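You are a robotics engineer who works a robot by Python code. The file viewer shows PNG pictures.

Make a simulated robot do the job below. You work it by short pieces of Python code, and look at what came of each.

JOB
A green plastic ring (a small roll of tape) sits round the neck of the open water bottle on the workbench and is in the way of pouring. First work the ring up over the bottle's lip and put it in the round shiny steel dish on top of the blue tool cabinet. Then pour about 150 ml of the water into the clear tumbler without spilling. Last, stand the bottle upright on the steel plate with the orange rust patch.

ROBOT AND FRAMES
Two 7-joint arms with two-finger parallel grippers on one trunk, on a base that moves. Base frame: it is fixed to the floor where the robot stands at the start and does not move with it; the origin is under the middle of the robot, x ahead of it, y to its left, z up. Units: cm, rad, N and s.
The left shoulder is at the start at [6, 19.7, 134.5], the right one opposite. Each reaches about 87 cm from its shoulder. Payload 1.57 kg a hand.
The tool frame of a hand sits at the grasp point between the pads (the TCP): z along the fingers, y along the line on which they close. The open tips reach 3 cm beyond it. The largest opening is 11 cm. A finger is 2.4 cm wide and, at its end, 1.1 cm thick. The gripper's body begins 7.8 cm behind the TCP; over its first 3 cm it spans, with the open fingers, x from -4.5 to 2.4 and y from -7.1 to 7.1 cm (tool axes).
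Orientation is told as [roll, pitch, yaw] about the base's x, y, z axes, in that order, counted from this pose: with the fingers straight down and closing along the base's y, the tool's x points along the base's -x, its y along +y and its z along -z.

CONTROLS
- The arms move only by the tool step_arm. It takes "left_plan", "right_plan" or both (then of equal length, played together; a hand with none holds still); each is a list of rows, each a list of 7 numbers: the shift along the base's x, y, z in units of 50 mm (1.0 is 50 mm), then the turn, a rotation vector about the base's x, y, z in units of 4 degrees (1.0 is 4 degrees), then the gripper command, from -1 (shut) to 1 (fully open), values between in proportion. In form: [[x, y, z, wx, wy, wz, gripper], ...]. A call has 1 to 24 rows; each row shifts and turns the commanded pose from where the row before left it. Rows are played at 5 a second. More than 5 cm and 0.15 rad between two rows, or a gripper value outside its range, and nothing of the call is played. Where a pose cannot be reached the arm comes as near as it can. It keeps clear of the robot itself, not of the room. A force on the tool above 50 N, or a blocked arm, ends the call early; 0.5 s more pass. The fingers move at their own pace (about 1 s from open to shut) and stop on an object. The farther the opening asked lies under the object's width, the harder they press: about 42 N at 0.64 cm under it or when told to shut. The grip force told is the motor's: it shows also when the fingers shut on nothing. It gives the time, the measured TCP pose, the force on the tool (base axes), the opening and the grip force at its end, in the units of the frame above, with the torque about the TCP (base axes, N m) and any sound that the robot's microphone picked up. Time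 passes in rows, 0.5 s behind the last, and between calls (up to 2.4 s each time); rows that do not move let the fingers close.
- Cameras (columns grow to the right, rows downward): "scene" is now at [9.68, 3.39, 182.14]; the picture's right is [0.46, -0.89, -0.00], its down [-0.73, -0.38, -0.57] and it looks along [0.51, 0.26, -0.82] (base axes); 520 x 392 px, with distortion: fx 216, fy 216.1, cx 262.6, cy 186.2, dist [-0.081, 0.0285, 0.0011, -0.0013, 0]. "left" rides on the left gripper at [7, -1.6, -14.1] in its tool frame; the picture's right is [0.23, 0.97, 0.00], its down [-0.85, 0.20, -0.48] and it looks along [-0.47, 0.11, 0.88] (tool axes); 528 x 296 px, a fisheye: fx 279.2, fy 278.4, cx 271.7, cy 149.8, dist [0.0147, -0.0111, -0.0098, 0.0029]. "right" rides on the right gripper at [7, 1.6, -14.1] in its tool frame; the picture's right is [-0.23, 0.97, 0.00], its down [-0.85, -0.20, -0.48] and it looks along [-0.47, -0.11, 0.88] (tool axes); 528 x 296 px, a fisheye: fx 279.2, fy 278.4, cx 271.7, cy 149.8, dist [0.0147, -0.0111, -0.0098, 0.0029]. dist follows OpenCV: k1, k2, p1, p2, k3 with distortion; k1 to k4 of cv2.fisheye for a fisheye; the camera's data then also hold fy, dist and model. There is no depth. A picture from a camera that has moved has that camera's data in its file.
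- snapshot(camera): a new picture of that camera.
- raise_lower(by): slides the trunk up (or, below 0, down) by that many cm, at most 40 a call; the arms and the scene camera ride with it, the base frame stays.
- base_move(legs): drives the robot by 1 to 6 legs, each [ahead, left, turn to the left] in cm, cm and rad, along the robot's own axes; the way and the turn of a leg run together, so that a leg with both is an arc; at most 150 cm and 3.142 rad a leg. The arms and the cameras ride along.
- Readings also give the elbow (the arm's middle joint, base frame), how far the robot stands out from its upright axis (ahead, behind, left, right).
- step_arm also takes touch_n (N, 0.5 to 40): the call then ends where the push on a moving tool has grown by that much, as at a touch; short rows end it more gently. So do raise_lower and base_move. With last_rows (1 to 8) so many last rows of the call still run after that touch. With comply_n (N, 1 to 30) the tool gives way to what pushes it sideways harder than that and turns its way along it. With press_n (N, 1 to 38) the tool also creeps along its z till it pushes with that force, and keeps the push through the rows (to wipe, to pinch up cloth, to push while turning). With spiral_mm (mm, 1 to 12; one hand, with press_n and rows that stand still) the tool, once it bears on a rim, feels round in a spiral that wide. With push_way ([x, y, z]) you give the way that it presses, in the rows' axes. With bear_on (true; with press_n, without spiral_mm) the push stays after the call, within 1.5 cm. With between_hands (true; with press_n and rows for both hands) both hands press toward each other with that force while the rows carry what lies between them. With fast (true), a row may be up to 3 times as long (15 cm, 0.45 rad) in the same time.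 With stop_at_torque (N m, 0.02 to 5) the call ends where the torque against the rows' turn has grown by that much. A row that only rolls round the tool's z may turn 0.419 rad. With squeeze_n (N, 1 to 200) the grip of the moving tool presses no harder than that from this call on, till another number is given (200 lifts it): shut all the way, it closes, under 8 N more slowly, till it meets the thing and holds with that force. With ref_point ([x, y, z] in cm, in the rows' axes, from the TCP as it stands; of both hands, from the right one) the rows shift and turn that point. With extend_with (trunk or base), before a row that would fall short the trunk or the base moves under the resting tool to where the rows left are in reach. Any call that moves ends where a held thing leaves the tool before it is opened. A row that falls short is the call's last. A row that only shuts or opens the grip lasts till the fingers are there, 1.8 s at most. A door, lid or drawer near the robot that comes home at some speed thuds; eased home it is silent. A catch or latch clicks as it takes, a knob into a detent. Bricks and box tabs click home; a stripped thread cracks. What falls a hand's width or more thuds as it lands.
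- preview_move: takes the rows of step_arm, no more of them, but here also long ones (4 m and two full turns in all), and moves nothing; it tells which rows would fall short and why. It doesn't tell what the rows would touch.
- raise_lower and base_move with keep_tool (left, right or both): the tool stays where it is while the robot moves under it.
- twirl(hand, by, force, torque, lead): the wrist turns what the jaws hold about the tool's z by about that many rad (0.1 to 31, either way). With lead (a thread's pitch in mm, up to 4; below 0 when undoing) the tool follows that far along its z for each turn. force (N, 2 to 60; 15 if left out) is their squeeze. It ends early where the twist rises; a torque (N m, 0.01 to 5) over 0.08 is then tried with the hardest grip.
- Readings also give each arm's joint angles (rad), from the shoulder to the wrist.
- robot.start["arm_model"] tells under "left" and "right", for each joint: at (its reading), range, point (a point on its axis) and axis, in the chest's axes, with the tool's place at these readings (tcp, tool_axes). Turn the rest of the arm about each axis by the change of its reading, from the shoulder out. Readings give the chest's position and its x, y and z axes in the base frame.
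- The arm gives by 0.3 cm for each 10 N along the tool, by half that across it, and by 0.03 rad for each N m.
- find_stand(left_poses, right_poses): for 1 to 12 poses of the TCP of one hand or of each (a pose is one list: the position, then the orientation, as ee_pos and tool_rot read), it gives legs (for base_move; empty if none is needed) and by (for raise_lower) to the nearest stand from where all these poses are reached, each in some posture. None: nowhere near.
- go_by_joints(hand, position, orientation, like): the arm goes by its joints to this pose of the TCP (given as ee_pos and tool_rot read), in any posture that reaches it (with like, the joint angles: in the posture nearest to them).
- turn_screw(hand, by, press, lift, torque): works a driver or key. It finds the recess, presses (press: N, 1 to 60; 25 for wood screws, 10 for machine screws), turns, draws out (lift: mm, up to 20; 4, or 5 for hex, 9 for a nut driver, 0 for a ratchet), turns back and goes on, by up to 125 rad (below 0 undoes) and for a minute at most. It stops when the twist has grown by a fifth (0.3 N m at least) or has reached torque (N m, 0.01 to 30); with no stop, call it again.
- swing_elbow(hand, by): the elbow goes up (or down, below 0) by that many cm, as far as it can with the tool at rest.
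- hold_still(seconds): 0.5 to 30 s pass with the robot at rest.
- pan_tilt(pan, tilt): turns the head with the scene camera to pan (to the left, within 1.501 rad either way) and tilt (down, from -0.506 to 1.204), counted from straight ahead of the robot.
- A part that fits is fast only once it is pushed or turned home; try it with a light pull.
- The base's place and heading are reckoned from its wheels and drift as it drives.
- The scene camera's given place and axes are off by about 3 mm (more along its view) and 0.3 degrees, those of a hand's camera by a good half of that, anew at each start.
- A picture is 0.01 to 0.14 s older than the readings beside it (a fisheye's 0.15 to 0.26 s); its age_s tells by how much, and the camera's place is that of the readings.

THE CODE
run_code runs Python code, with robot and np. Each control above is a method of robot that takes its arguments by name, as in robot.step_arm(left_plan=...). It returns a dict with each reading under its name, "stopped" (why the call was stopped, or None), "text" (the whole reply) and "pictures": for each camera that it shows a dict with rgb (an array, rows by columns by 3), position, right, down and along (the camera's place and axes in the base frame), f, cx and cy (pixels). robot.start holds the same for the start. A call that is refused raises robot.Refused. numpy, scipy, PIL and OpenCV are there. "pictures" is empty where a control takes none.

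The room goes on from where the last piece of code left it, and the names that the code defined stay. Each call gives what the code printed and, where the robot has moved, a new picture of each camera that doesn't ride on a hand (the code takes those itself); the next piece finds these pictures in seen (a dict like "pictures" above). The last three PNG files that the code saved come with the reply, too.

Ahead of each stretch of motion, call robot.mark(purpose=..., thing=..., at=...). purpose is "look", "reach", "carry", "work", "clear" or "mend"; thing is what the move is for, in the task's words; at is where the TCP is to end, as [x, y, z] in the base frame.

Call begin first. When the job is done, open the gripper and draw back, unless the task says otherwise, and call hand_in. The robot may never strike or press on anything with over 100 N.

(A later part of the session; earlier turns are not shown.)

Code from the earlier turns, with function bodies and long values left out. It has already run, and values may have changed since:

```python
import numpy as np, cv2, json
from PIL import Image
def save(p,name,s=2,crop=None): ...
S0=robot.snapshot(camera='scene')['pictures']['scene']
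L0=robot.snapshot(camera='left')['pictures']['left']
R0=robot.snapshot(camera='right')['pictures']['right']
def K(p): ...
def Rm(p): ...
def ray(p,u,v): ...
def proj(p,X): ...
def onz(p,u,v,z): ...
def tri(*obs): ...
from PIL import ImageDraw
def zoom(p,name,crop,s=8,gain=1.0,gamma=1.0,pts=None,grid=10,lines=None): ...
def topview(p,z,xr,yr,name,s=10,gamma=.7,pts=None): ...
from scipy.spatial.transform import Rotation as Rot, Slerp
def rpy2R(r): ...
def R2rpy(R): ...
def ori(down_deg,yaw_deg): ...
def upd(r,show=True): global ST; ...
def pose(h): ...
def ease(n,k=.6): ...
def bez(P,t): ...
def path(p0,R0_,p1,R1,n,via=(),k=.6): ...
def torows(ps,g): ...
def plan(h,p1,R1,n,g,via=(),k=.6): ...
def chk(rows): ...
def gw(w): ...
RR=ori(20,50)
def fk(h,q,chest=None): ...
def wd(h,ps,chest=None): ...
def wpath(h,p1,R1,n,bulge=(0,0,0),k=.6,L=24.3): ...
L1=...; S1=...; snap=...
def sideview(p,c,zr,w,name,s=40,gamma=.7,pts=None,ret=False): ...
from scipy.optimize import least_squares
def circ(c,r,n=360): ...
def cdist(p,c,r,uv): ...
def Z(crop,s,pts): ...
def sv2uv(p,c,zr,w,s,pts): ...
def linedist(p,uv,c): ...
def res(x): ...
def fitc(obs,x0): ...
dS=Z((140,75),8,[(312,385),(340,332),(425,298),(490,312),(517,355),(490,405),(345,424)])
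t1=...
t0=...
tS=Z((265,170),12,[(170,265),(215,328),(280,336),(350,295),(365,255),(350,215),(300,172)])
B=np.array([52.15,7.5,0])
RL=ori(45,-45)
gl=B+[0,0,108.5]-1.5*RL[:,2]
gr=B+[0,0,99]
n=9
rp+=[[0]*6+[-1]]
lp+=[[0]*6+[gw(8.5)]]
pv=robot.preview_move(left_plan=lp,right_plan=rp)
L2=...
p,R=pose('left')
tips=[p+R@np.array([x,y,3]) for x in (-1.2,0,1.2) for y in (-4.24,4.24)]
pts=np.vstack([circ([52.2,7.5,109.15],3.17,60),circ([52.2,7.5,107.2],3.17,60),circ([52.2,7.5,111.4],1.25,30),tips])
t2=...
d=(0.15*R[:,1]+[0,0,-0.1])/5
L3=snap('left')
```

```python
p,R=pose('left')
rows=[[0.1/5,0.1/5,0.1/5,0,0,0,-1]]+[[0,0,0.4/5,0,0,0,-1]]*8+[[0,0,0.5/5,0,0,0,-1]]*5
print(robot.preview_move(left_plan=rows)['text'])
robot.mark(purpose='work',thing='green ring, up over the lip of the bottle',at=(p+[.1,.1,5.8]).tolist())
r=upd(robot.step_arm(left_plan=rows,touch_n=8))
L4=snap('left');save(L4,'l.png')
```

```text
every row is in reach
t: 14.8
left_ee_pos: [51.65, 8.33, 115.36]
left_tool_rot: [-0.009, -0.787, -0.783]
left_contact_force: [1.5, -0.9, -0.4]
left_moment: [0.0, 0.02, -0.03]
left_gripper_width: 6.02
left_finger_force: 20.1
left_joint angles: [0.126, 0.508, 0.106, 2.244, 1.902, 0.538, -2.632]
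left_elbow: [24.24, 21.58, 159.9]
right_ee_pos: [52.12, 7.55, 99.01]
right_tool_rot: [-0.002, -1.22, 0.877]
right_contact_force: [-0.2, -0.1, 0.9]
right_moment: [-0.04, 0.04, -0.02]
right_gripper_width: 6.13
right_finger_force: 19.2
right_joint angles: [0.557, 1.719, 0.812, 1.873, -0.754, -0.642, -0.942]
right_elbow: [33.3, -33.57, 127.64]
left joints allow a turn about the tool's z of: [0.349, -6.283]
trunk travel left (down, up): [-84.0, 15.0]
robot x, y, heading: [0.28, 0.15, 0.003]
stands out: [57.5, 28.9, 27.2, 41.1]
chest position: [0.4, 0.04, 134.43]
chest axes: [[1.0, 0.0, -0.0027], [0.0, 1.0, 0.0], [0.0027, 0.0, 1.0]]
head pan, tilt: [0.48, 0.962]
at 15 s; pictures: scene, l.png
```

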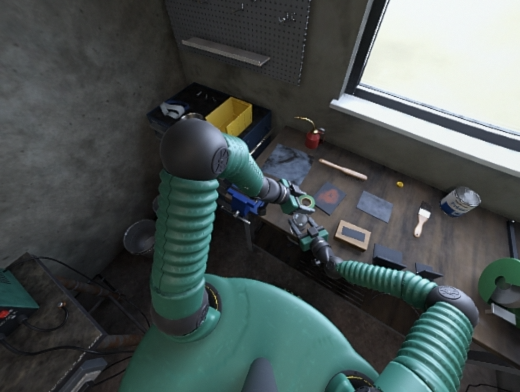

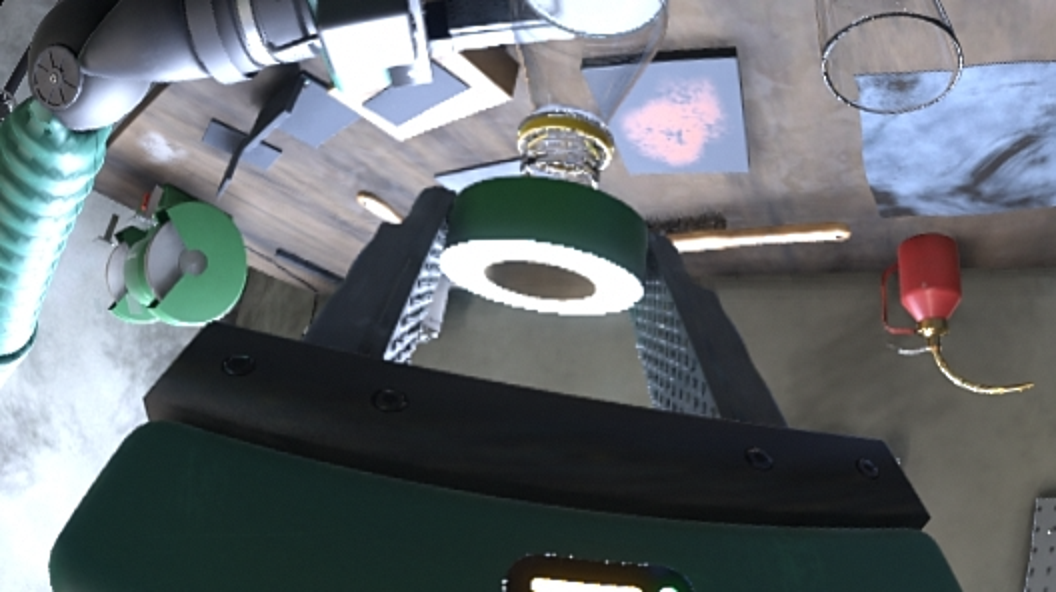

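```python
T=np.array([63.6,18.8,99.3])
pB,RB=pose('right'); a_t=RB.T@np.array([0,0,1.]); lip_t=RB.T@(np.array([52.25,7.6,111.4])-pB)
print(a_t,lip_t)
RP=ori(20,8); pp=np.array([68.5,5.5,103.5]); D=np.array([13,36,0.])
def rollR(al,RP=RP): return Rot.from_rotvec(-np.radians(al)*RP[:,2]).as_matrix()@RP
def tilt(R): return np.degrees(np.arccos((R@a_t)[2]))
ps=[pose('right'),(pp,RP)]+[(pp-D*t,RP) for t in np.linspace(.125,1,8)]
for al in (30,60,85,100): ps.append((np.array([69,6.5,101.5])-D,rollR(al)));print(al,tilt(rollR(al)),rollR(al)@lip_t)
ps+=[(np.array([72,3,103])-D,rollR(50)),(np.array([75.3,.2,100.2])-D,RP),(np.array([75.3,.2,100.2])-D-9*RP[:,2],RP)]
print(robot.preview_move(right_plan=torows(ps,-1))['text'])
RD=ori(45,20)
pl=[pose('left'),(np.array([59,47,117.]),RD),(np.array([82.5,90.5,104.])-D,RD),(np.array([83.3,91,98.])-D,RD)]
print(wd('left',pl),robot.preview_move(left_plan=torows(pl,-1))['text'])
print('wheel',onz(R0,243,14,0))
print('bin',onz(S1,228.5,142.5,96.5),[onz(S1,*u,z) for u in [(204.5,117),(225.5,126.5)] for z in (107,110)])
```

```text
[-0.939 -0.001 -0.344] [-11.677  -0.076  -4.143]
30 28.104078913289275 [-1.221  5.658 10.956]
60 55.99085524073043 [-3.258  9.716  6.966]
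85 78.75008970308987 [-5.103 11.023  2.445]
100 92.00970804223378 [-6.119 10.766 -0.418]
right hand would fall short: row 1 (row 1: the arm would meet the other arm; short by 1.8 cm and 0.087 rad; another posture of the arm reaches the last pose; with extend_with the robot looks for a place from which the rows are in reach)
[33.49  42.46  56.91  59.501] every row is in reach
wheel [ 27.7   -22.802   0.   ]
bin [80.49  61.869 96.5  ] [array([ 82.888,  77.719, 107.   ]), array([ 79.969,  74.746, 110.   ]), array([ 81.352,  62.734, 107.   ]), array([ 78.494,  60.36 , 110.   ])]
at 15 s; pictures: scene
```

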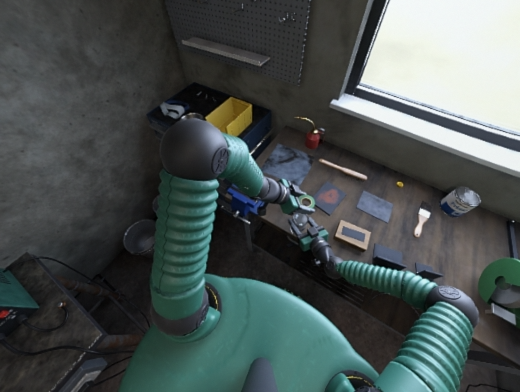

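```python
still=lambda n,g=-1:[[0]*6+[g] for _ in range(n)]
lp=plan('left',[59,47,117],RD,17,-1,via=[[54,22,123]])
rp=still(4)+plan('right',pp,RP,13,-1,via=[[52.5,7.5,104.5]],k=.8)
print(chk(lp),chk(rp))
pv=robot.preview_move(left_plan=lp,right_plan=rp);print(pv['text'])
if 'short' not in pv['text']:
    robot.mark(purpose='carry',thing='green ring toward the steel dish, bottle to the tumbler',at=[59,47,117])
    r=upd(robot.step_arm(left_plan=lp,right_plan=rp))
    S5,L5,R5=snap('scene'),snap('left'),snap('right')
    zoom(S5,'s.png',(0,0,520,392),3,gamma=.65,grid=50);save(L5,'l.png');save(R5,'r.png')
```

```text
(17, np.float64(3.15), np.float64(0.087)) (17, np.float64(2.29), np.float64(0.079))
every row is in reach
t: 18.8
left_ee_pos: [58.91, 47.34, 116.95]
left_tool_rot: [0.006, -0.784, 0.347]
left_contact_force: [0.7, -0.3, 0.2]
left_moment: [0.01, -0.06, 0.02]
left_gripper_width: 6.02
left_finger_force: 20.0
left_joint angles: [0.391, 0.641, -0.176, 1.881, 2.258, 0.258, -2.33]
left_elbow: [25.65, 28.49, 157.65]
right_ee_pos: [68.59, 5.32, 103.35]
right_tool_rot: [0.002, -1.225, 0.137]
right_contact_force: [0.0, -0.2, -3.0]
right_moment: [-0.01, 0.01, -0.02]
right_gripper_width: 6.13
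right_finger_force: 19.9
right_joint angles: [0.216, 1.744, 1.066, 1.484, -0.003, -1.1, -1.157]
right_elbow: [36.28, -23.14, 127.4]
left joints allow a turn about the tool's z of: [2.094, -6.109]
right joints allow a turn about the tool's z of: [0.873, -2.793]
trunk travel left (down, up): [-84.0, 15.0]
robot x, y, heading: [0.28, 0.15, 0.003]
stands out: [72.3, 28.9, 52.3, 30.4]
chest position: [0.39, 0.16, 134.42]
chest axes: [[1.0, 0.0, -0.0034], [0.0, 1.0, -0.0013], [0.0034, 0.0013, 1.0]]
head pan, tilt: [0.48, 0.962]
at 19 s; pictures: scene, s.png, l.png, r.png
```

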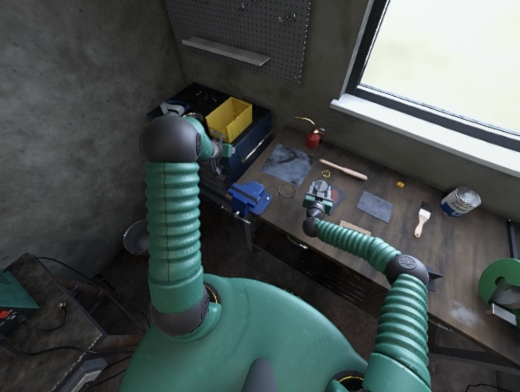

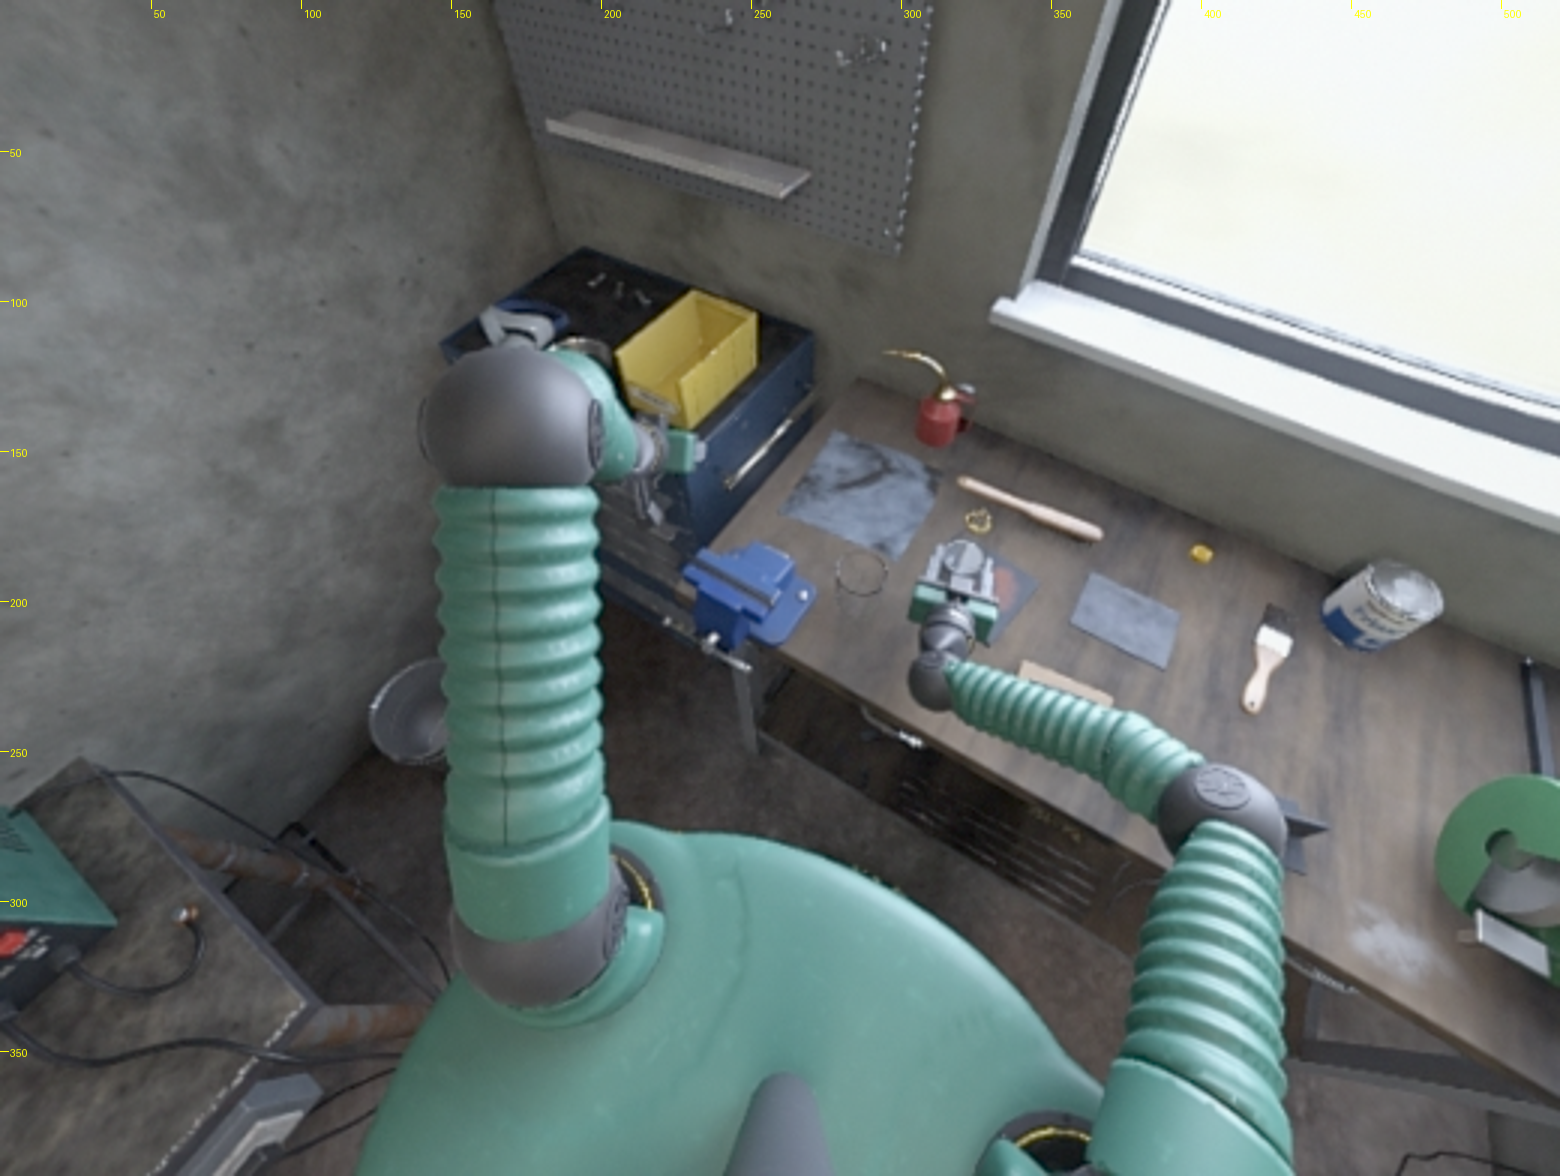

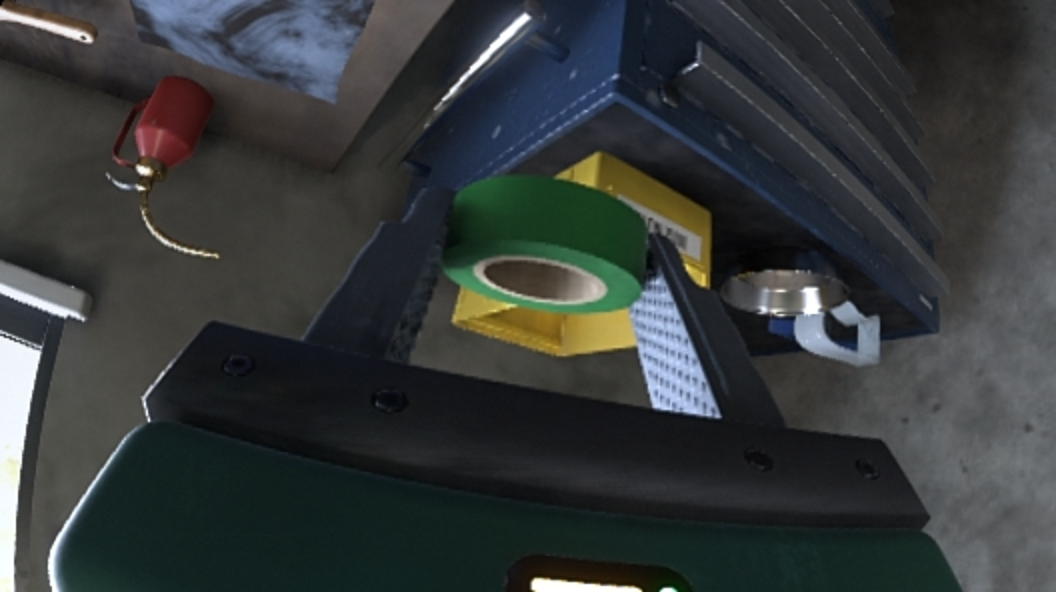

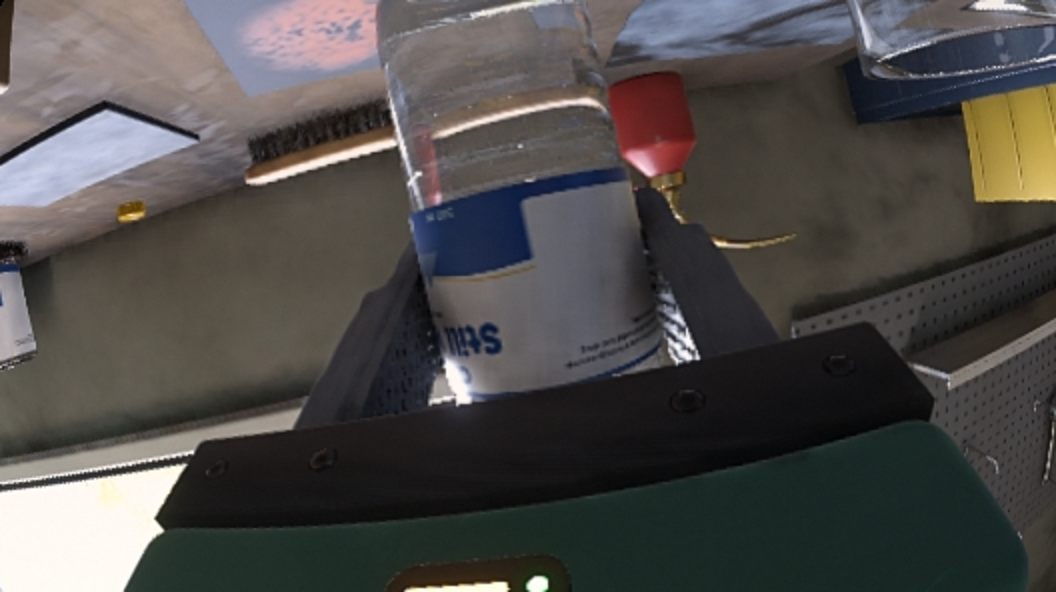

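```python
robot.mark(purpose='carry',thing='green ring to the steel dish',at=[72,83.3,117])
r=upd(robot.base_move(legs=[[13,36,0]],keep_tool='right'))
S6,L6,R6=snap('scene'),snap('left'),snap('right')
zoom(S6,'s.png',(0,0,520,392),3,gamma=.65,grid=50);zoom(L6,'l.png',(0,0,528,296),2.5,gamma=.65,grid=50);save(R6,'r.png')
```

```text
t: 26.7
left_ee_pos: [72.24, 81.83, 117.02]
left_tool_rot: [0.008, -0.784, 0.343]
left_contact_force: [0.9, 0.3, -0.6]
left_moment: [-0.02, -0.03, -0.04]
left_gripper_width: 6.02
left_finger_force: 20.7
left_joint angles: [0.414, 0.644, -0.148, 1.876, 2.272, 0.25, -2.356]
left_elbow: [38.52, 63.84, 157.29]
right_ee_pos: [68.45, 3.88, 103.52]
right_tool_rot: [0.003, -1.225, 0.133]
right_contact_force: [-0.3, 0.0, -3.5]
right_moment: [0.0, 0.0, 0.01]
right_gripper_width: 6.12
right_finger_force: 19.9
right_joint angles: [1.267, 1.484, 0.714, 2.068, -0.737, -0.785, -0.794]
right_elbow: [30.35, -13.95, 134.32]
trunk travel left (down, up): [-84.1, 14.9]
robot x, y, heading: [13.01, 34.55, -0.002]
stands out: [63.2, 29.0, 52.1, 56.4]
chest position: [13.35, 34.74, 134.44]
chest axes: [[1.0, -0.004, -0.003], [0.004, 1.0, -0.0001], [0.003, 0.0001, 1.0]]
head pan, tilt: [0.48, 0.962]
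at 27 s; pictures: scene, s.png, l.png, r.png
```

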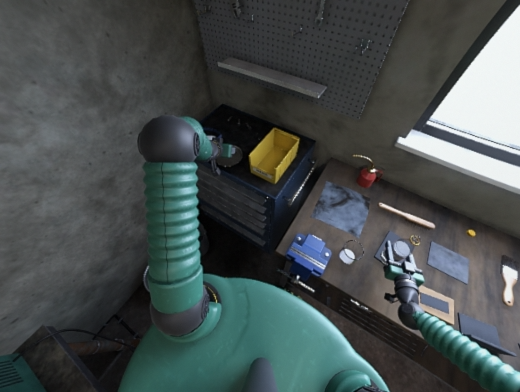

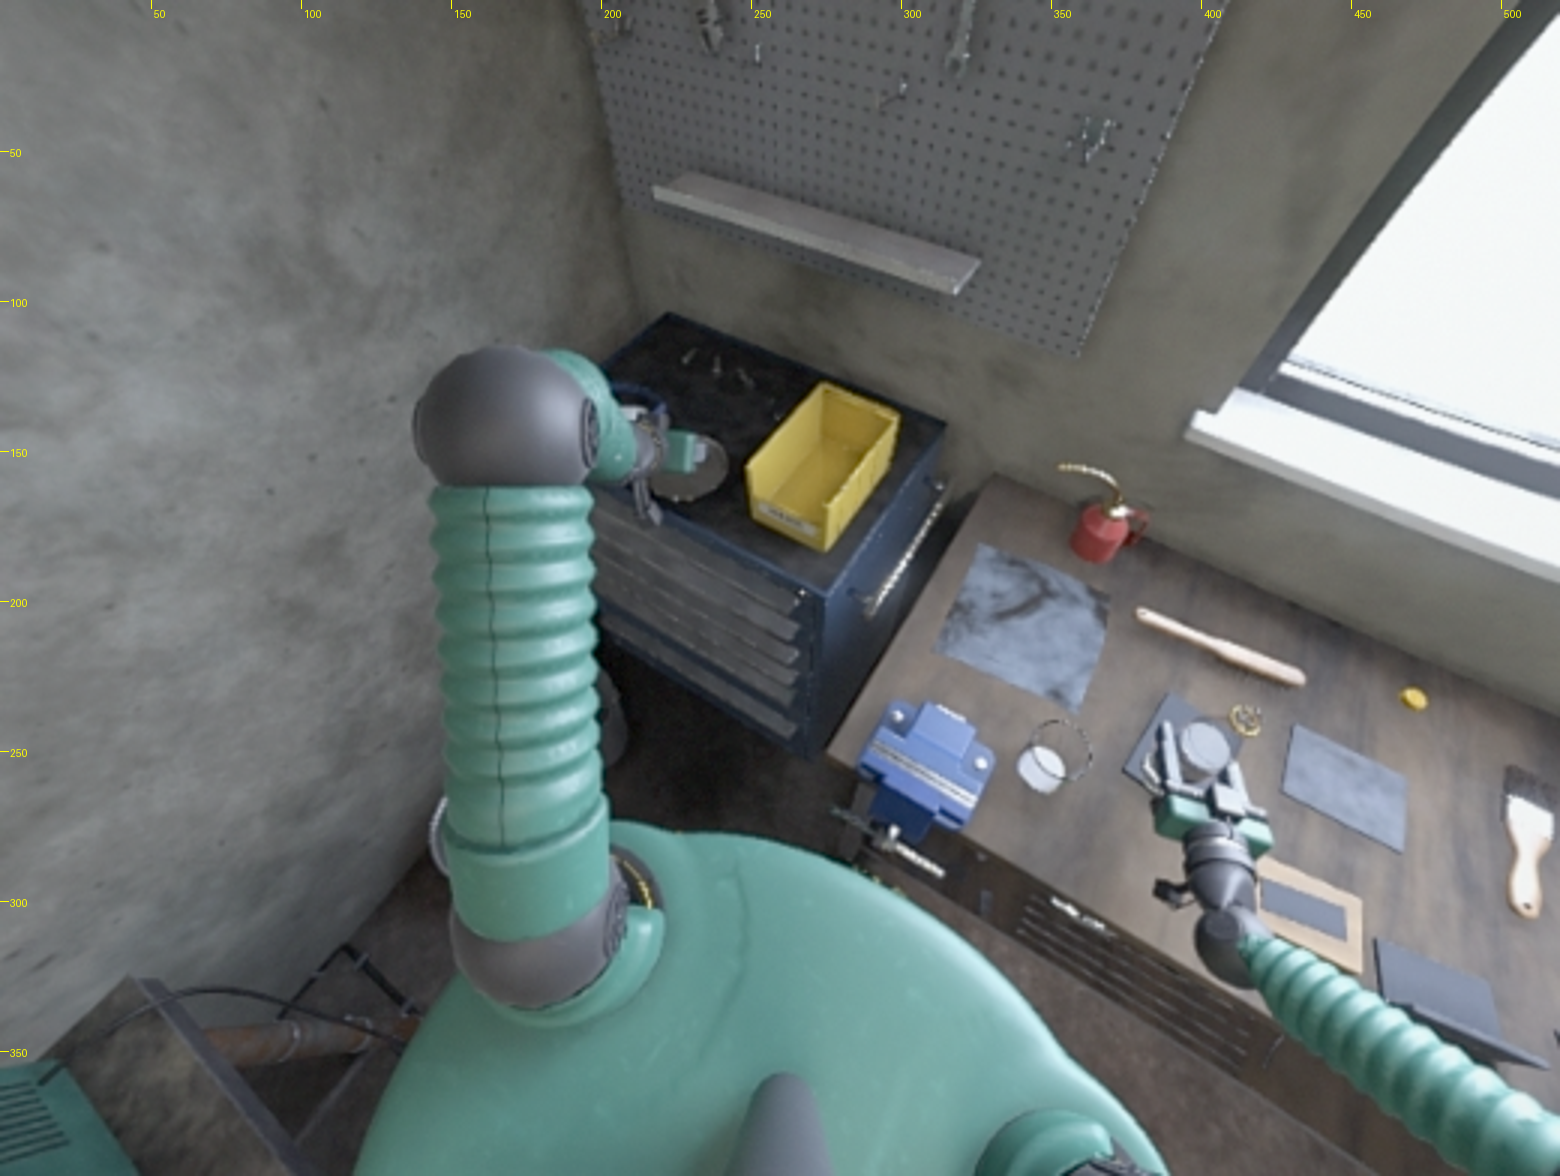

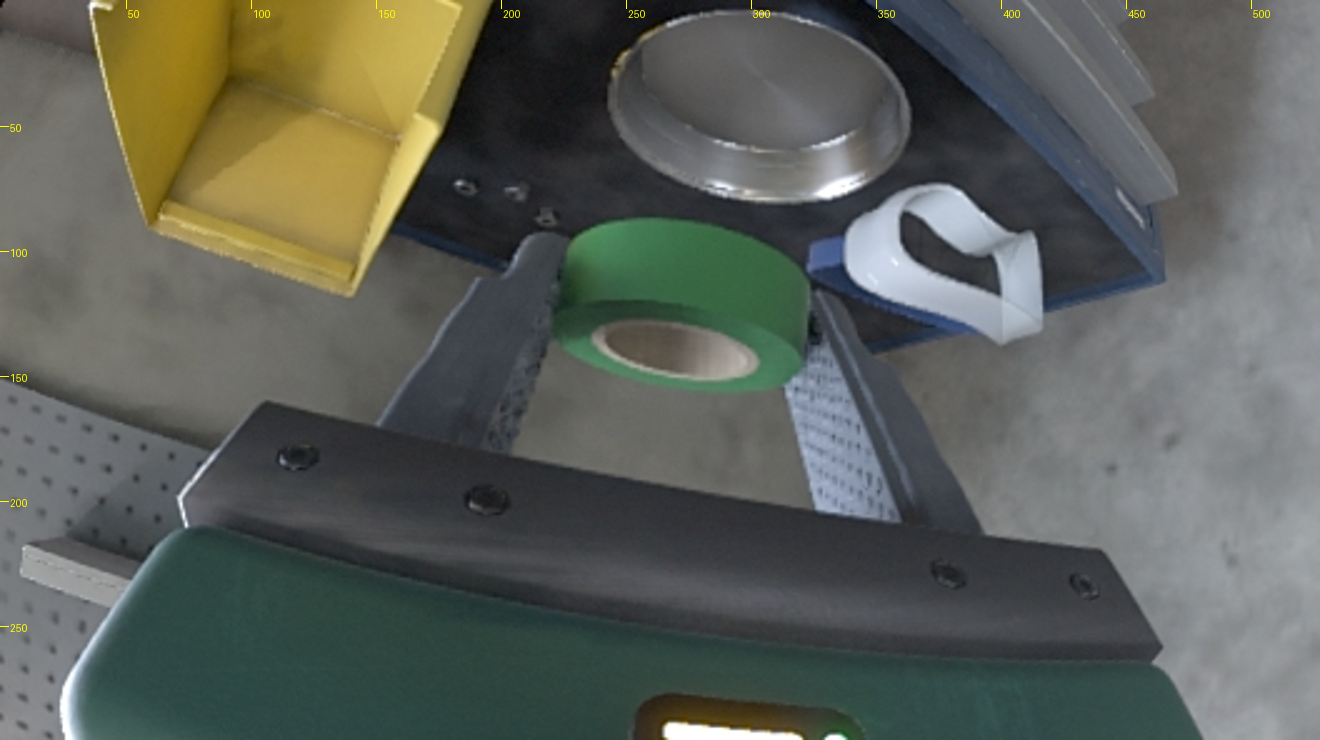

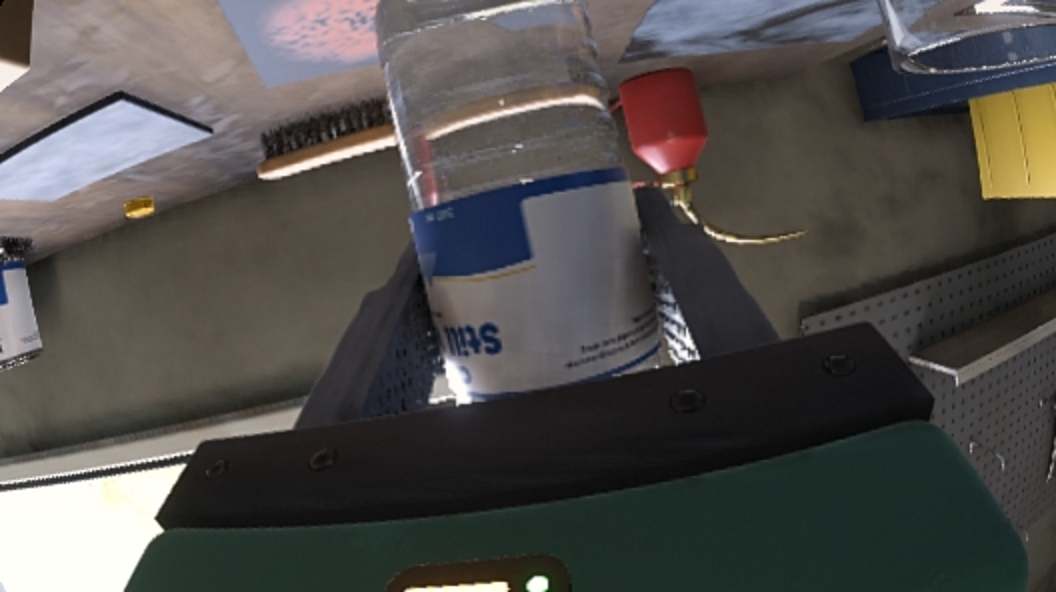

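```python
d6=Z((0,0),2.5,[(609,100),(630,48),(690,16),(750,10),(850,38),(900,85),(910,125),(880,178),(790,202),(700,188),(635,148)])
f6=Z((0,0),2.5,[(644,70),(665,108),(720,140),(790,149),(850,132),(880,90)])
d5=Z((0,0),2,[(720,291),(745,273),(785,269),(830,276),(849,292),(780,314),(740,307)])
dS6=Z((0,0),3,[(728,462),(718,488),(680,501),(705,435)])
x,e=fitc([(L6,d6),(L5,d5),(S6,dS6)],[84,90,100,7]);print(x,e)
print(fitc([(L6,d6),(S1,dS)],[84,90,100,7]))
o=least_squares(lambda y:cdist(L6,[x[0],x[1],y[0]],y[1],f6),[96,6],diff_step=1e-4);print(o.x,o.fun)
print('bin corner',tri((L6,177,50.5),(S6,249,154)))
zoom(S6,'a.png',(320,215,430,285),10,gamma=.8,pts=np.vstack([circ(T,3.9,30),[[69.02,8.03,91.06],[84.6,4.1,91.06]]]))
```

```text
[ 82.82   88.934 100.075   7.512] 1.56
(array([ 82.707,  88.831, 100.271,   7.492]), np.float64(1.86))
[97.334  6.132] [-1.414 -0.689 -0.012  0.407  0.623  1.181]
bin corner (array([ 81.57,  75.28, 108.34]), [0.33, 0.33])
at 27 s; pictures: a.png
```

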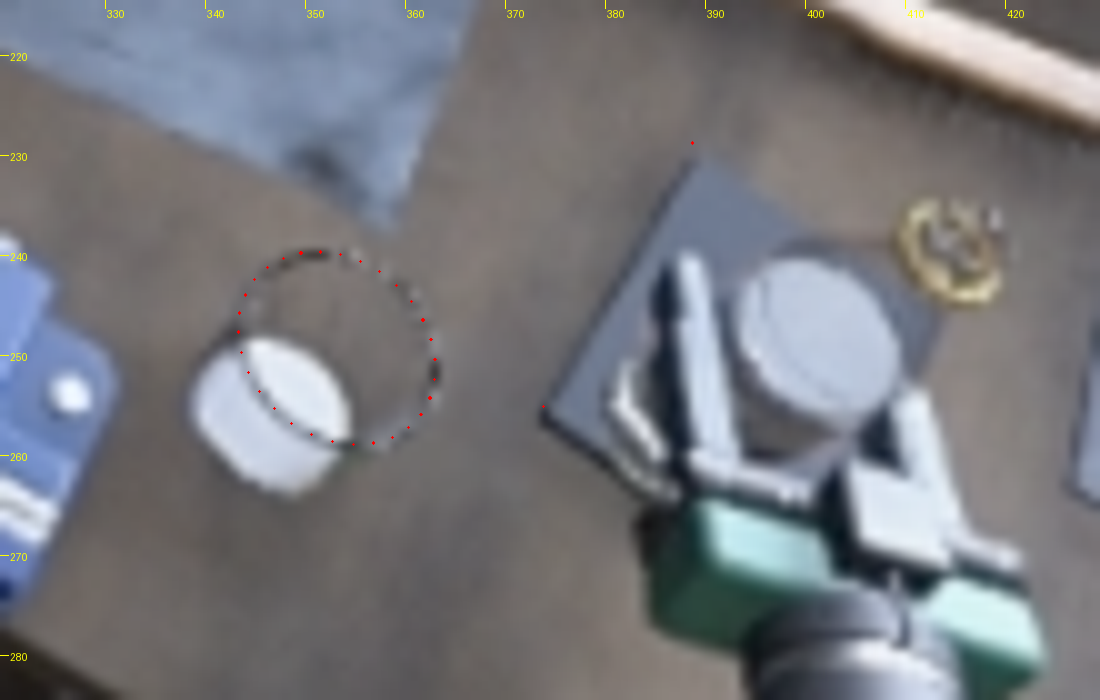

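```python
tgt=np.array([81.7,88.5,102.5])
lp=plan('left',tgt,RD,10,-1,via=[[81,88,112]])
pv=robot.preview_move(left_plan=lp+[[0,0,-.45,0,0,0,-1]]);print(chk(lp),pv['text'])
if 'short' not in pv['text']:
    robot.mark(purpose='carry',thing='green ring into the steel dish',at=[81.7,88.5,100.4])
    r=upd(robot.step_arm(left_plan=lp),False);print(r['stopped'],r['left_ee_pos'],r['left_contact_force'],r['right_contact_force'])
    L7=snap('left')
    r=upd(robot.step_arm(left_plan=plan('left',[81.7,88.5,100.4],RD,5,-1,k=0),touch_n=3))
    L8=snap('left');zoom(L7,'a.png',(0,0,528,296),2.5,gamma=.65,grid=50);zoom(L8,'l.png',(0,0,528,296),2.5,gamma=.65,grid=50)
```

```text
(10, np.float64(2.44), np.float64(0.001)) every row is in reach
stopped in row 10 (left hand): the held thing left the tool; the commanded pose is now the measured one [81.62, 88.62, 102.71] [-0.3, -0.6, 0.2] [-0.3, -0.3, -3.0]
t: 31.9
left_ee_pos: [81.82, 88.57, 101.46]
left_tool_rot: [0.002, -0.79, 0.34]
left_contact_force: [-0.4, 0.1, 0.7]
left_moment: [0.03, 0.01, 0.03]
left_gripper_width: 0.0
left_finger_force: 32.3
left_joint angles: [0.611, 1.295, 0.099, 1.126, 2.002, 0.106, -2.239]
left_elbow: [44.6, 71.64, 139.64]
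right_ee_pos: [68.46, 3.87, 103.53]
right_tool_rot: [0.003, -1.225, 0.133]
right_contact_force: [0.0, 0.2, -3.8]
right_moment: [0.0, -0.02, -0.01]
right_gripper_width: 6.12
right_finger_force: 19.8
right_joint angles: [1.267, 1.48, 0.714, 2.072, -0.735, -0.787, -0.796]
right_elbow: [30.23, -14.06, 134.69]
left joints allow a turn about the tool's z of: [2.094, -6.109]
trunk travel left (down, up): [-84.0, 15.0]
robot x, y, heading: [13.0, 34.54, -0.002]
stands out: [71.5, 29.0, 58.0, 56.4]
chest position: [13.46, 34.73, 134.44]
chest axes: [[1.0, -0.004, -0.0031], [0.004, 1.0, 0.0001], [0.0031, -0.0001, 1.0]]
head pan, tilt: [0.48, 0.962]
stopped in row 4 (left hand): the force on the tool changed by as much as was asked; the commanded pose now lies on the row's line, as far along as the tool got
at 32 s; pictures: scene, a.png, l.png
```

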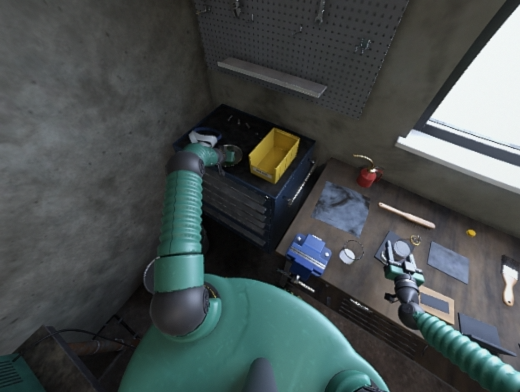

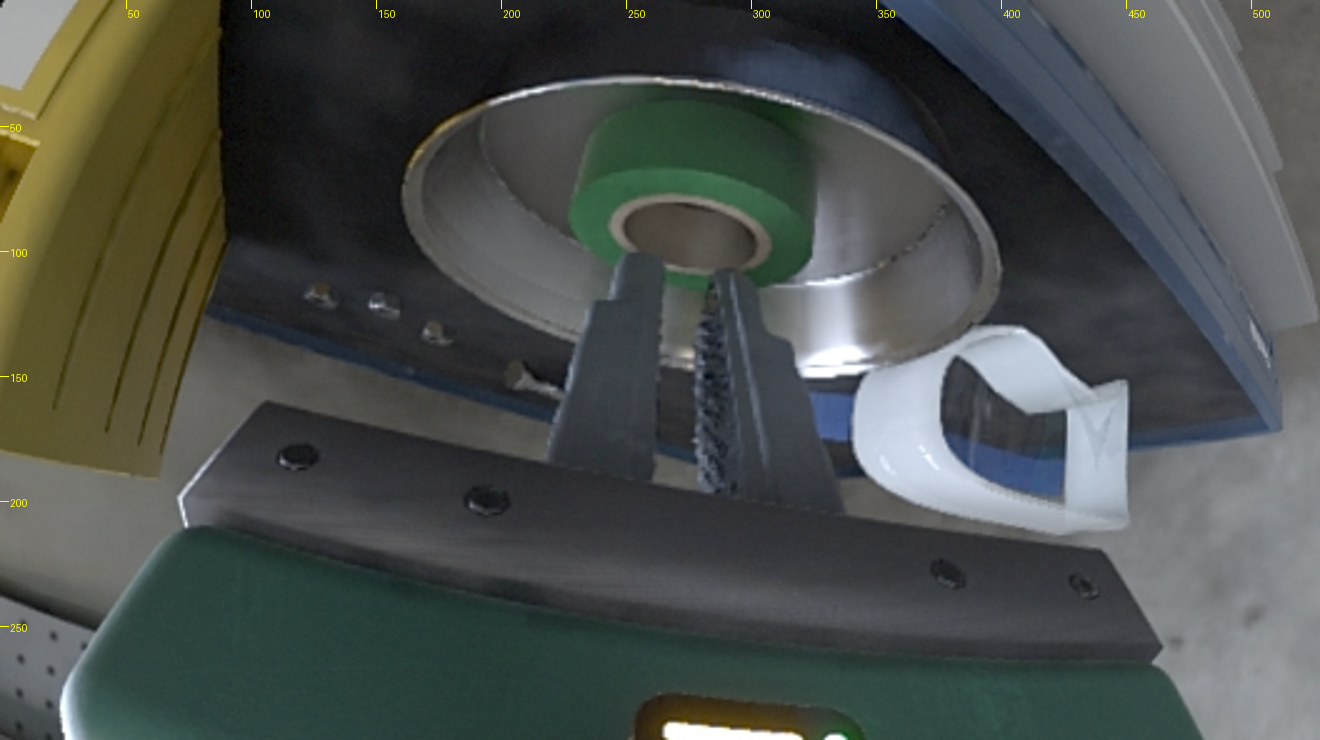

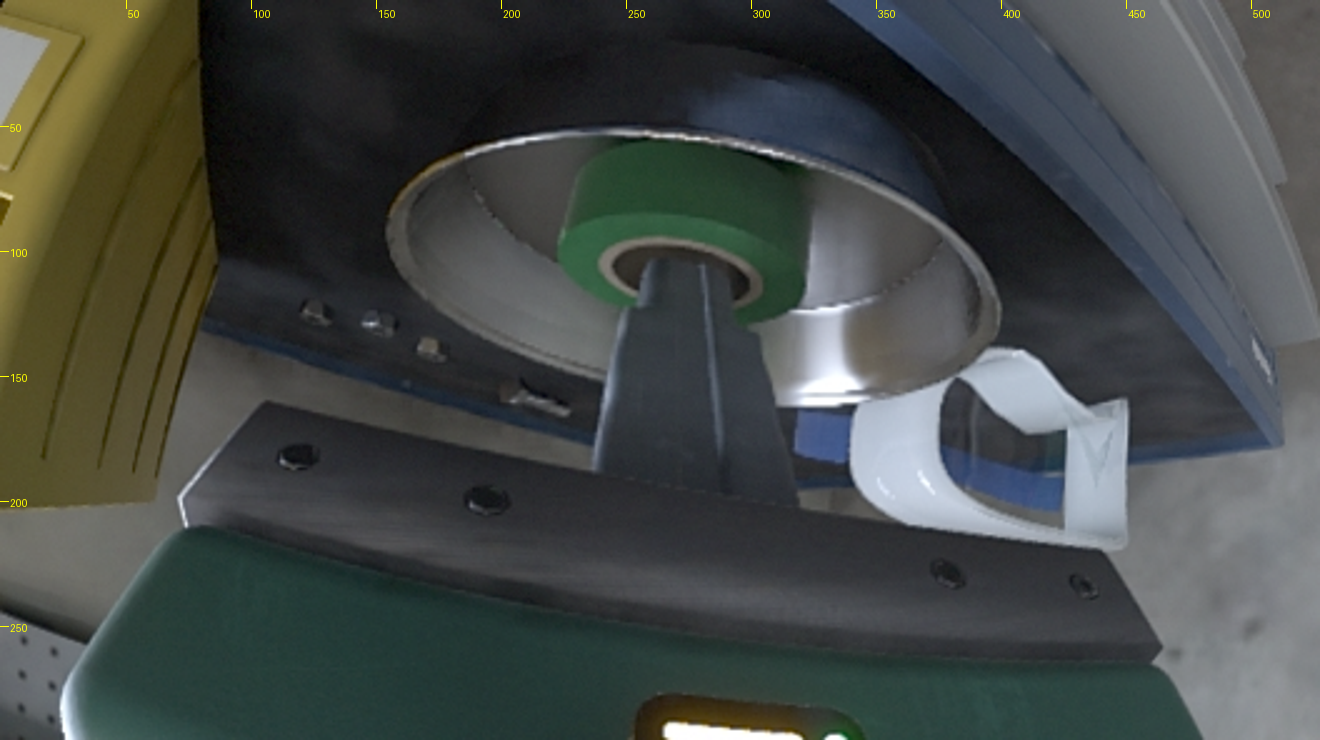

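```python
def camat(h,p,R):
    base=L8 if h=='left' else R6; sg=1 if h=='left' else -1
    q=dict(base); q['position']=p+R@np.array([7,-1.6*sg,-14.1])
    q['right']=R@np.array([.227*sg,.974,0]);q['down']=R@np.array([-.855,.199*sg,-.479]);q['along']=R@np.array([-.467,.109*sg,.878]);return q
im=Image.fromarray(np.asarray(L0['rgb']).astype(np.uint8)).resize((1056,592));Dd=ImageDraw.Draw(im)
pts=np.vstack([circ(T,3.9,40),circ([*T[:2],90.5],3.2,40),[T+[0,0,3]+s*np.array([.44,-.9,-.1]) for s in range(0,12)]])
for col,(P,dn,yw) in zip(['red','yellow','cyan'],[([68,37,111],60,-70),([68,40,113],65,-60),([66,36,110],55,-85)]):
    R=ori(dn,yw);q=camat('left',np.array(P,float),R);print(q['position'])
    for u,v in proj(q,pts): Dd.ellipse([2*u-1,2*v-1,2*u+1,2*v+1],fill=col)
    p0,_=pose('left')
    lp=plan('left',P,R,22,1,via=[p0+[0,0,18],[60,70,122]]);print(chk(lp),robot.preview_move(left_plan=lp)['text'])
im.save('a.png')
```

```text
[ 62.012  48.774 119.711]
(22, np.float64(4.12), np.float64(0.093)) every row is in reach
[ 60.463  49.855 122.821]
(22, np.float64(3.83), np.float64(0.084)) every row is in reach
[ 63.201  49.629 117.535]
(22, np.float64(4.24), np.float64(0.108)) every row is in reach
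at 32 s; pictures: scene, a.png
```

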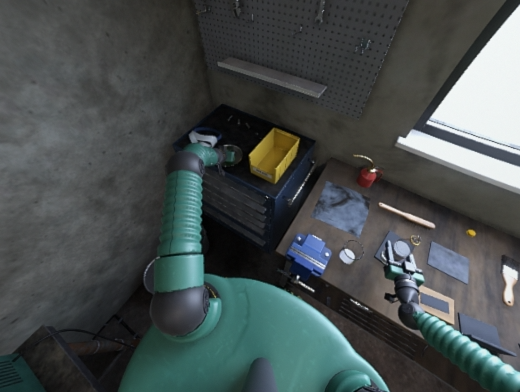

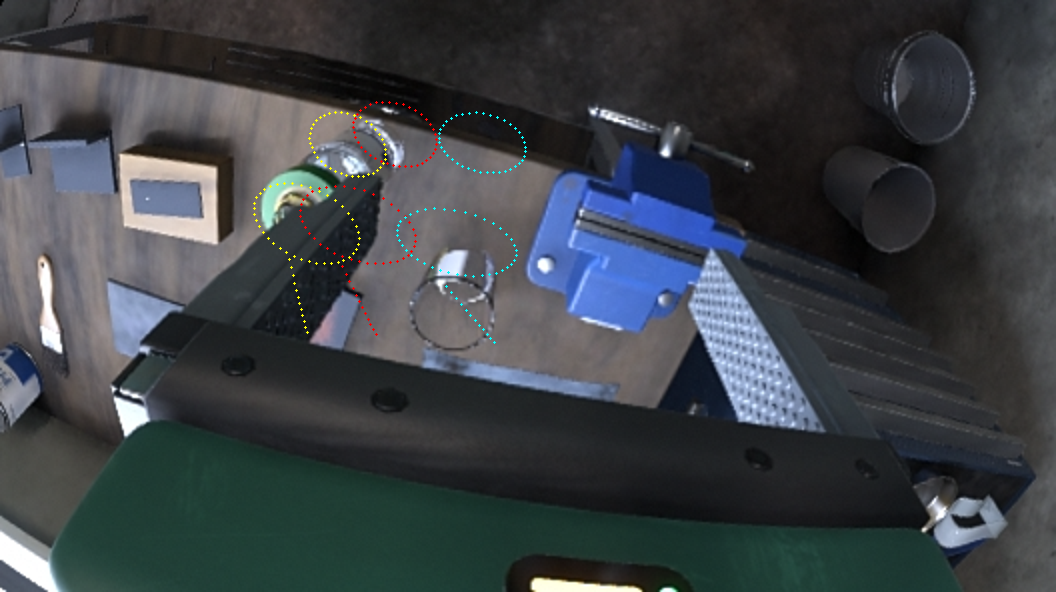

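```python
p0,_=pose('left');P=[68,35,110.5]
g=np.concatenate([[-1,-1,-1],np.linspace(-.7,1,7),np.ones(12)])
lp=plan('left',P,ori(51,-88),22,g,via=[[81,88,121],[58,68,124]])
pv=robot.preview_move(left_plan=lp);print(chk(lp),pv['text'])
if 'short' not in pv['text']:
    robot.mark(purpose='clear',thing='green ring in the steel dish',at=P)
    r=upd(robot.step_arm(left_plan=lp))
    S9,L9,R9=snap('scene'),snap('left'),snap('right')
    zoom(S9,'s.png',(150,80,470,330),4,gamma=.65,grid=50);zoom(L9,'l.png',(0,0,528,296),2.5,gamma=.8,grid=50,pts=circ(T,3.9,30))
```

```text
(22, np.float64(4.22), np.float64(0.111)) left hand would fall short: row 5, 6, 7, 8, 9, 10, 11, 12, 13, 14, 15, 16, 18, 20, 21 (row 5: joint 7 at its end (1 is at the shoulder); short by 0.4 cm and 0.017 rad; another posture of the arm reaches the last pose; with extend_with the robot looks for a place from which the rows are in reach)
at 32 s; pictures: scene
```

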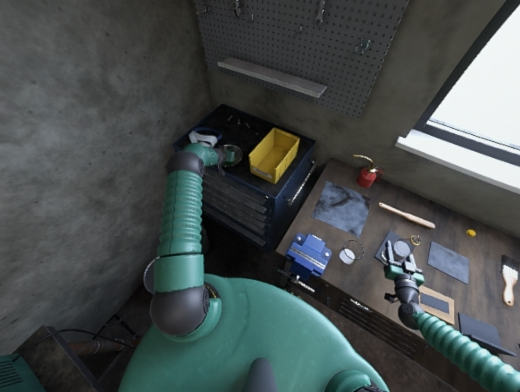

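```python
def lpath(P,dn,yw,bump,n=22):
    p0,R0_=pose('left');s=ease(n);ps=[(p0,R0_)]
    for t in s[1:]:
        ps.append((bez([p0,[81,88,121],[58,68,124],P],t),ori(45+(dn-45)*t+bump*np.sin(np.pi*t),19.5+(yw-19.5)*t)))
    return torows(ps,g)
for dn,yw,bump in [(53,-86,8),(55,-85,8),(55,-85,14),(58,-85,10)]:
    lp=lpath([67.5,35,110.5],dn,yw,bump);print(dn,yw,bump,chk(lp),robot.preview_move(left_plan=lp)['text'])
```

```text
53 -86 8 (22, np.float64(4.23), np.float64(0.109)) left hand would fall short: row 5, 6, 7, 8, 9, 10, 11, 12, 13, 14, 15, 16, 17, 18, 19, 20, 21, 22 (row 5: joint 7 at its end (1 is at the shoulder); short by 1.6 cm and 0.052 rad; another posture of the arm reaches the last pose; with extend_with the robot looks for a place from which the rows are in reach)
55 -85 8 (22, np.float64(4.23), np.float64(0.108)) left hand would fall short: row 5, 6, 7, 8, 9, 10, 11, 12, 13, 14, 15, 16, 17, 18, 19, 20, 21, 22 (row 5: joint 7 at its end (1 is at the shoulder); short by 1.6 cm and 0.052 rad; another posture of the arm reaches the last pose; with extend_with the robot looks for a place from which the rows are in reach)
55 -85 14 (22, np.float64(4.23), np.float64(0.109)) left hand would fall short: row 5, 6, 7, 8, 9, 10, 11, 12, 13, 14, 15, 16, 17, 18, 19, 20, 21, 22 (row 5: joint 7 at its end (1 is at the shoulder); short by 2.0 cm and 0.087 rad; another posture of the arm reaches the last pose; with extend_with the robot looks for a place from which the rows are in reach)
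58 -85 10 (22, np.float64(4.23), np.float64(0.109)) left hand would fall short: row 5, 6, 7, 8, 9, 10, 11, 12, 13, 14, 15, 16, 17, 18, 19, 20, 21, 22 (row 5: joint 7 at its end (1 is at the shoulder); short by 1.7 cm and 0.07 rad; another posture of the arm reaches the last pose; with extend_with the robot looks for a place from which the rows are in reach)
at 32 s; pictures: scene
```

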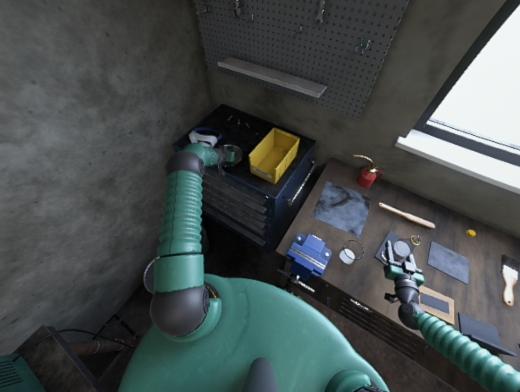

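```python
def lpath(P,dn,yw,bump,t0,n=23):
    p0,R0_=pose('left');s=ease(n);ps=[(p0,R0_)]
    for t in s[1:]:
        u=np.clip((t-t0)/(1-t0),0,1);u=u**1.15
        ps.append((bez([p0,[81,88,121],[58,68,124],P],t),ori(45+(dn-45)*t+bump*np.sin(np.pi*t),19.5+(yw-19.5)*u)))
    return torows(ps,np.concatenate([[-1,-1,-1],np.linspace(-.7,1,7),np.ones(n-10)]))
for a in [(53,-86,0,.2),(53,-86,8,.2),(53,-86,8,.3),(55,-85,0,0)]:
    lp=lpath([67,35.5,110.5],*a);print(a,chk(lp),robot.preview_move(left_plan=lp)['text'])
```

```text
(53, -86, 0, 0.2) (23, np.float64(4.0), np.float64(0.133)) left hand would fall short: row 12, 13, 14, 15, 16, 17, 18, 19, 20, 21, 22, 23 (row 12: joint 7 at its end (1 is at the shoulder); short by 1.4 cm and 0.052 rad; another posture of the arm reaches the last pose; with extend_with the robot looks for a place from which the rows are in reach)
(53, -86, 8, 0.2) (23, np.float64(4.0), np.float64(0.133)) left hand would fall short: row 12, 13, 14, 15, 16, 17, 18, 19, 20, 21, 22, 23 (row 12: joint 7 at its end (1 is at the shoulder); short by 1.9 cm and 0.07 rad; another posture of the arm reaches the last pose; with extend_with the robot looks for a place from which the rows are in reach)
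(53, -86, 8, 0.3) (23, np.float64(4.0), np.float64(0.148)) left hand would fall short: row 15, 16, 17, 18, 19, 20, 21, 22, 23 (row 15: joint 7 at its end (1 is at the shoulder); short by 2.9 cm and 0.122 rad; another posture of the arm reaches the last pose; with extend_with the robot looks for a place from which the rows are in reach)
(55, -85, 0, 0) (23, np.float64(4.0), np.float64(0.108)) left hand would fall short: row 7, 8, 9, 10, 11, 12, 13, 14, 15, 16, 17, 18, 19, 20, 21, 22, 23 (row 7: joint 7 at its end (1 is at the shoulder); short by 1.3 cm and 0.035 rad; another posture of the arm reaches the last pose; with extend_with the robot looks for a place from which the rows are in reach)
at 32 s; pictures: scene
```

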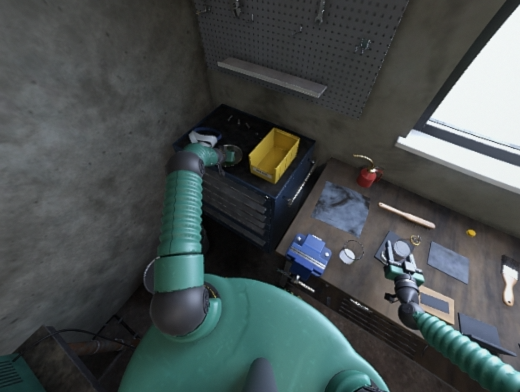

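```python
p0,_=pose('left');P=[66,36,110]
lp=plan('left',P,ori(55,-85),22,g,via=[p0+[0,0,18],[60,70,122]])
pv=robot.preview_move(left_plan=lp);print(chk(lp),pv['text'])
print((p0+5*np.cumsum(np.array(lp)[:,:3],0))[:13])
if 'short' not in pv['text']:
    robot.mark(purpose='clear',thing='green ring in the steel dish',at=P)
    r=upd(robot.step_arm(left_plan=lp))
    S9,L9,R9=snap('scene'),snap('left'),snap('right')
    zoom(S9,'s.png',(150,80,470,330),4,gamma=.65,grid=50);zoom(L9,'l.png',(0,0,528,296),2.5,gamma=.8,grid=50,pts=circ(T,3.9,30))
```

```text
(22, np.float64(4.24), np.float64(0.108)) left hand would fall short: row 6, 7, 8, 9, 10, 11, 12, 13, 14, 16 (row 6: joint 7 at its end (1 is at the shoulder); short by 2.2 cm and 0.105 rad; another posture of the arm reaches the last pose; with extend_with the robot looks for a place from which the rows are in reach)
[[ 81.789  88.544 102.615]
 [ 81.66   88.429 104.061]
 [ 81.378  88.17  105.714]
 [ 80.894  87.705 107.488]
 [ 80.176  86.979 109.296]
 [ 79.21   85.94  111.059]
 [ 78.004  84.546 112.702]
 [ 76.589  82.766 114.161]
 [ 75.015  80.586 115.385]
 [ 73.346  78.004 116.333]
 [ 71.66   75.035 116.98 ]
 [ 70.037  71.711 117.314]
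 [ 68.553  68.081 117.337]]
at 32 s; pictures: scene
```

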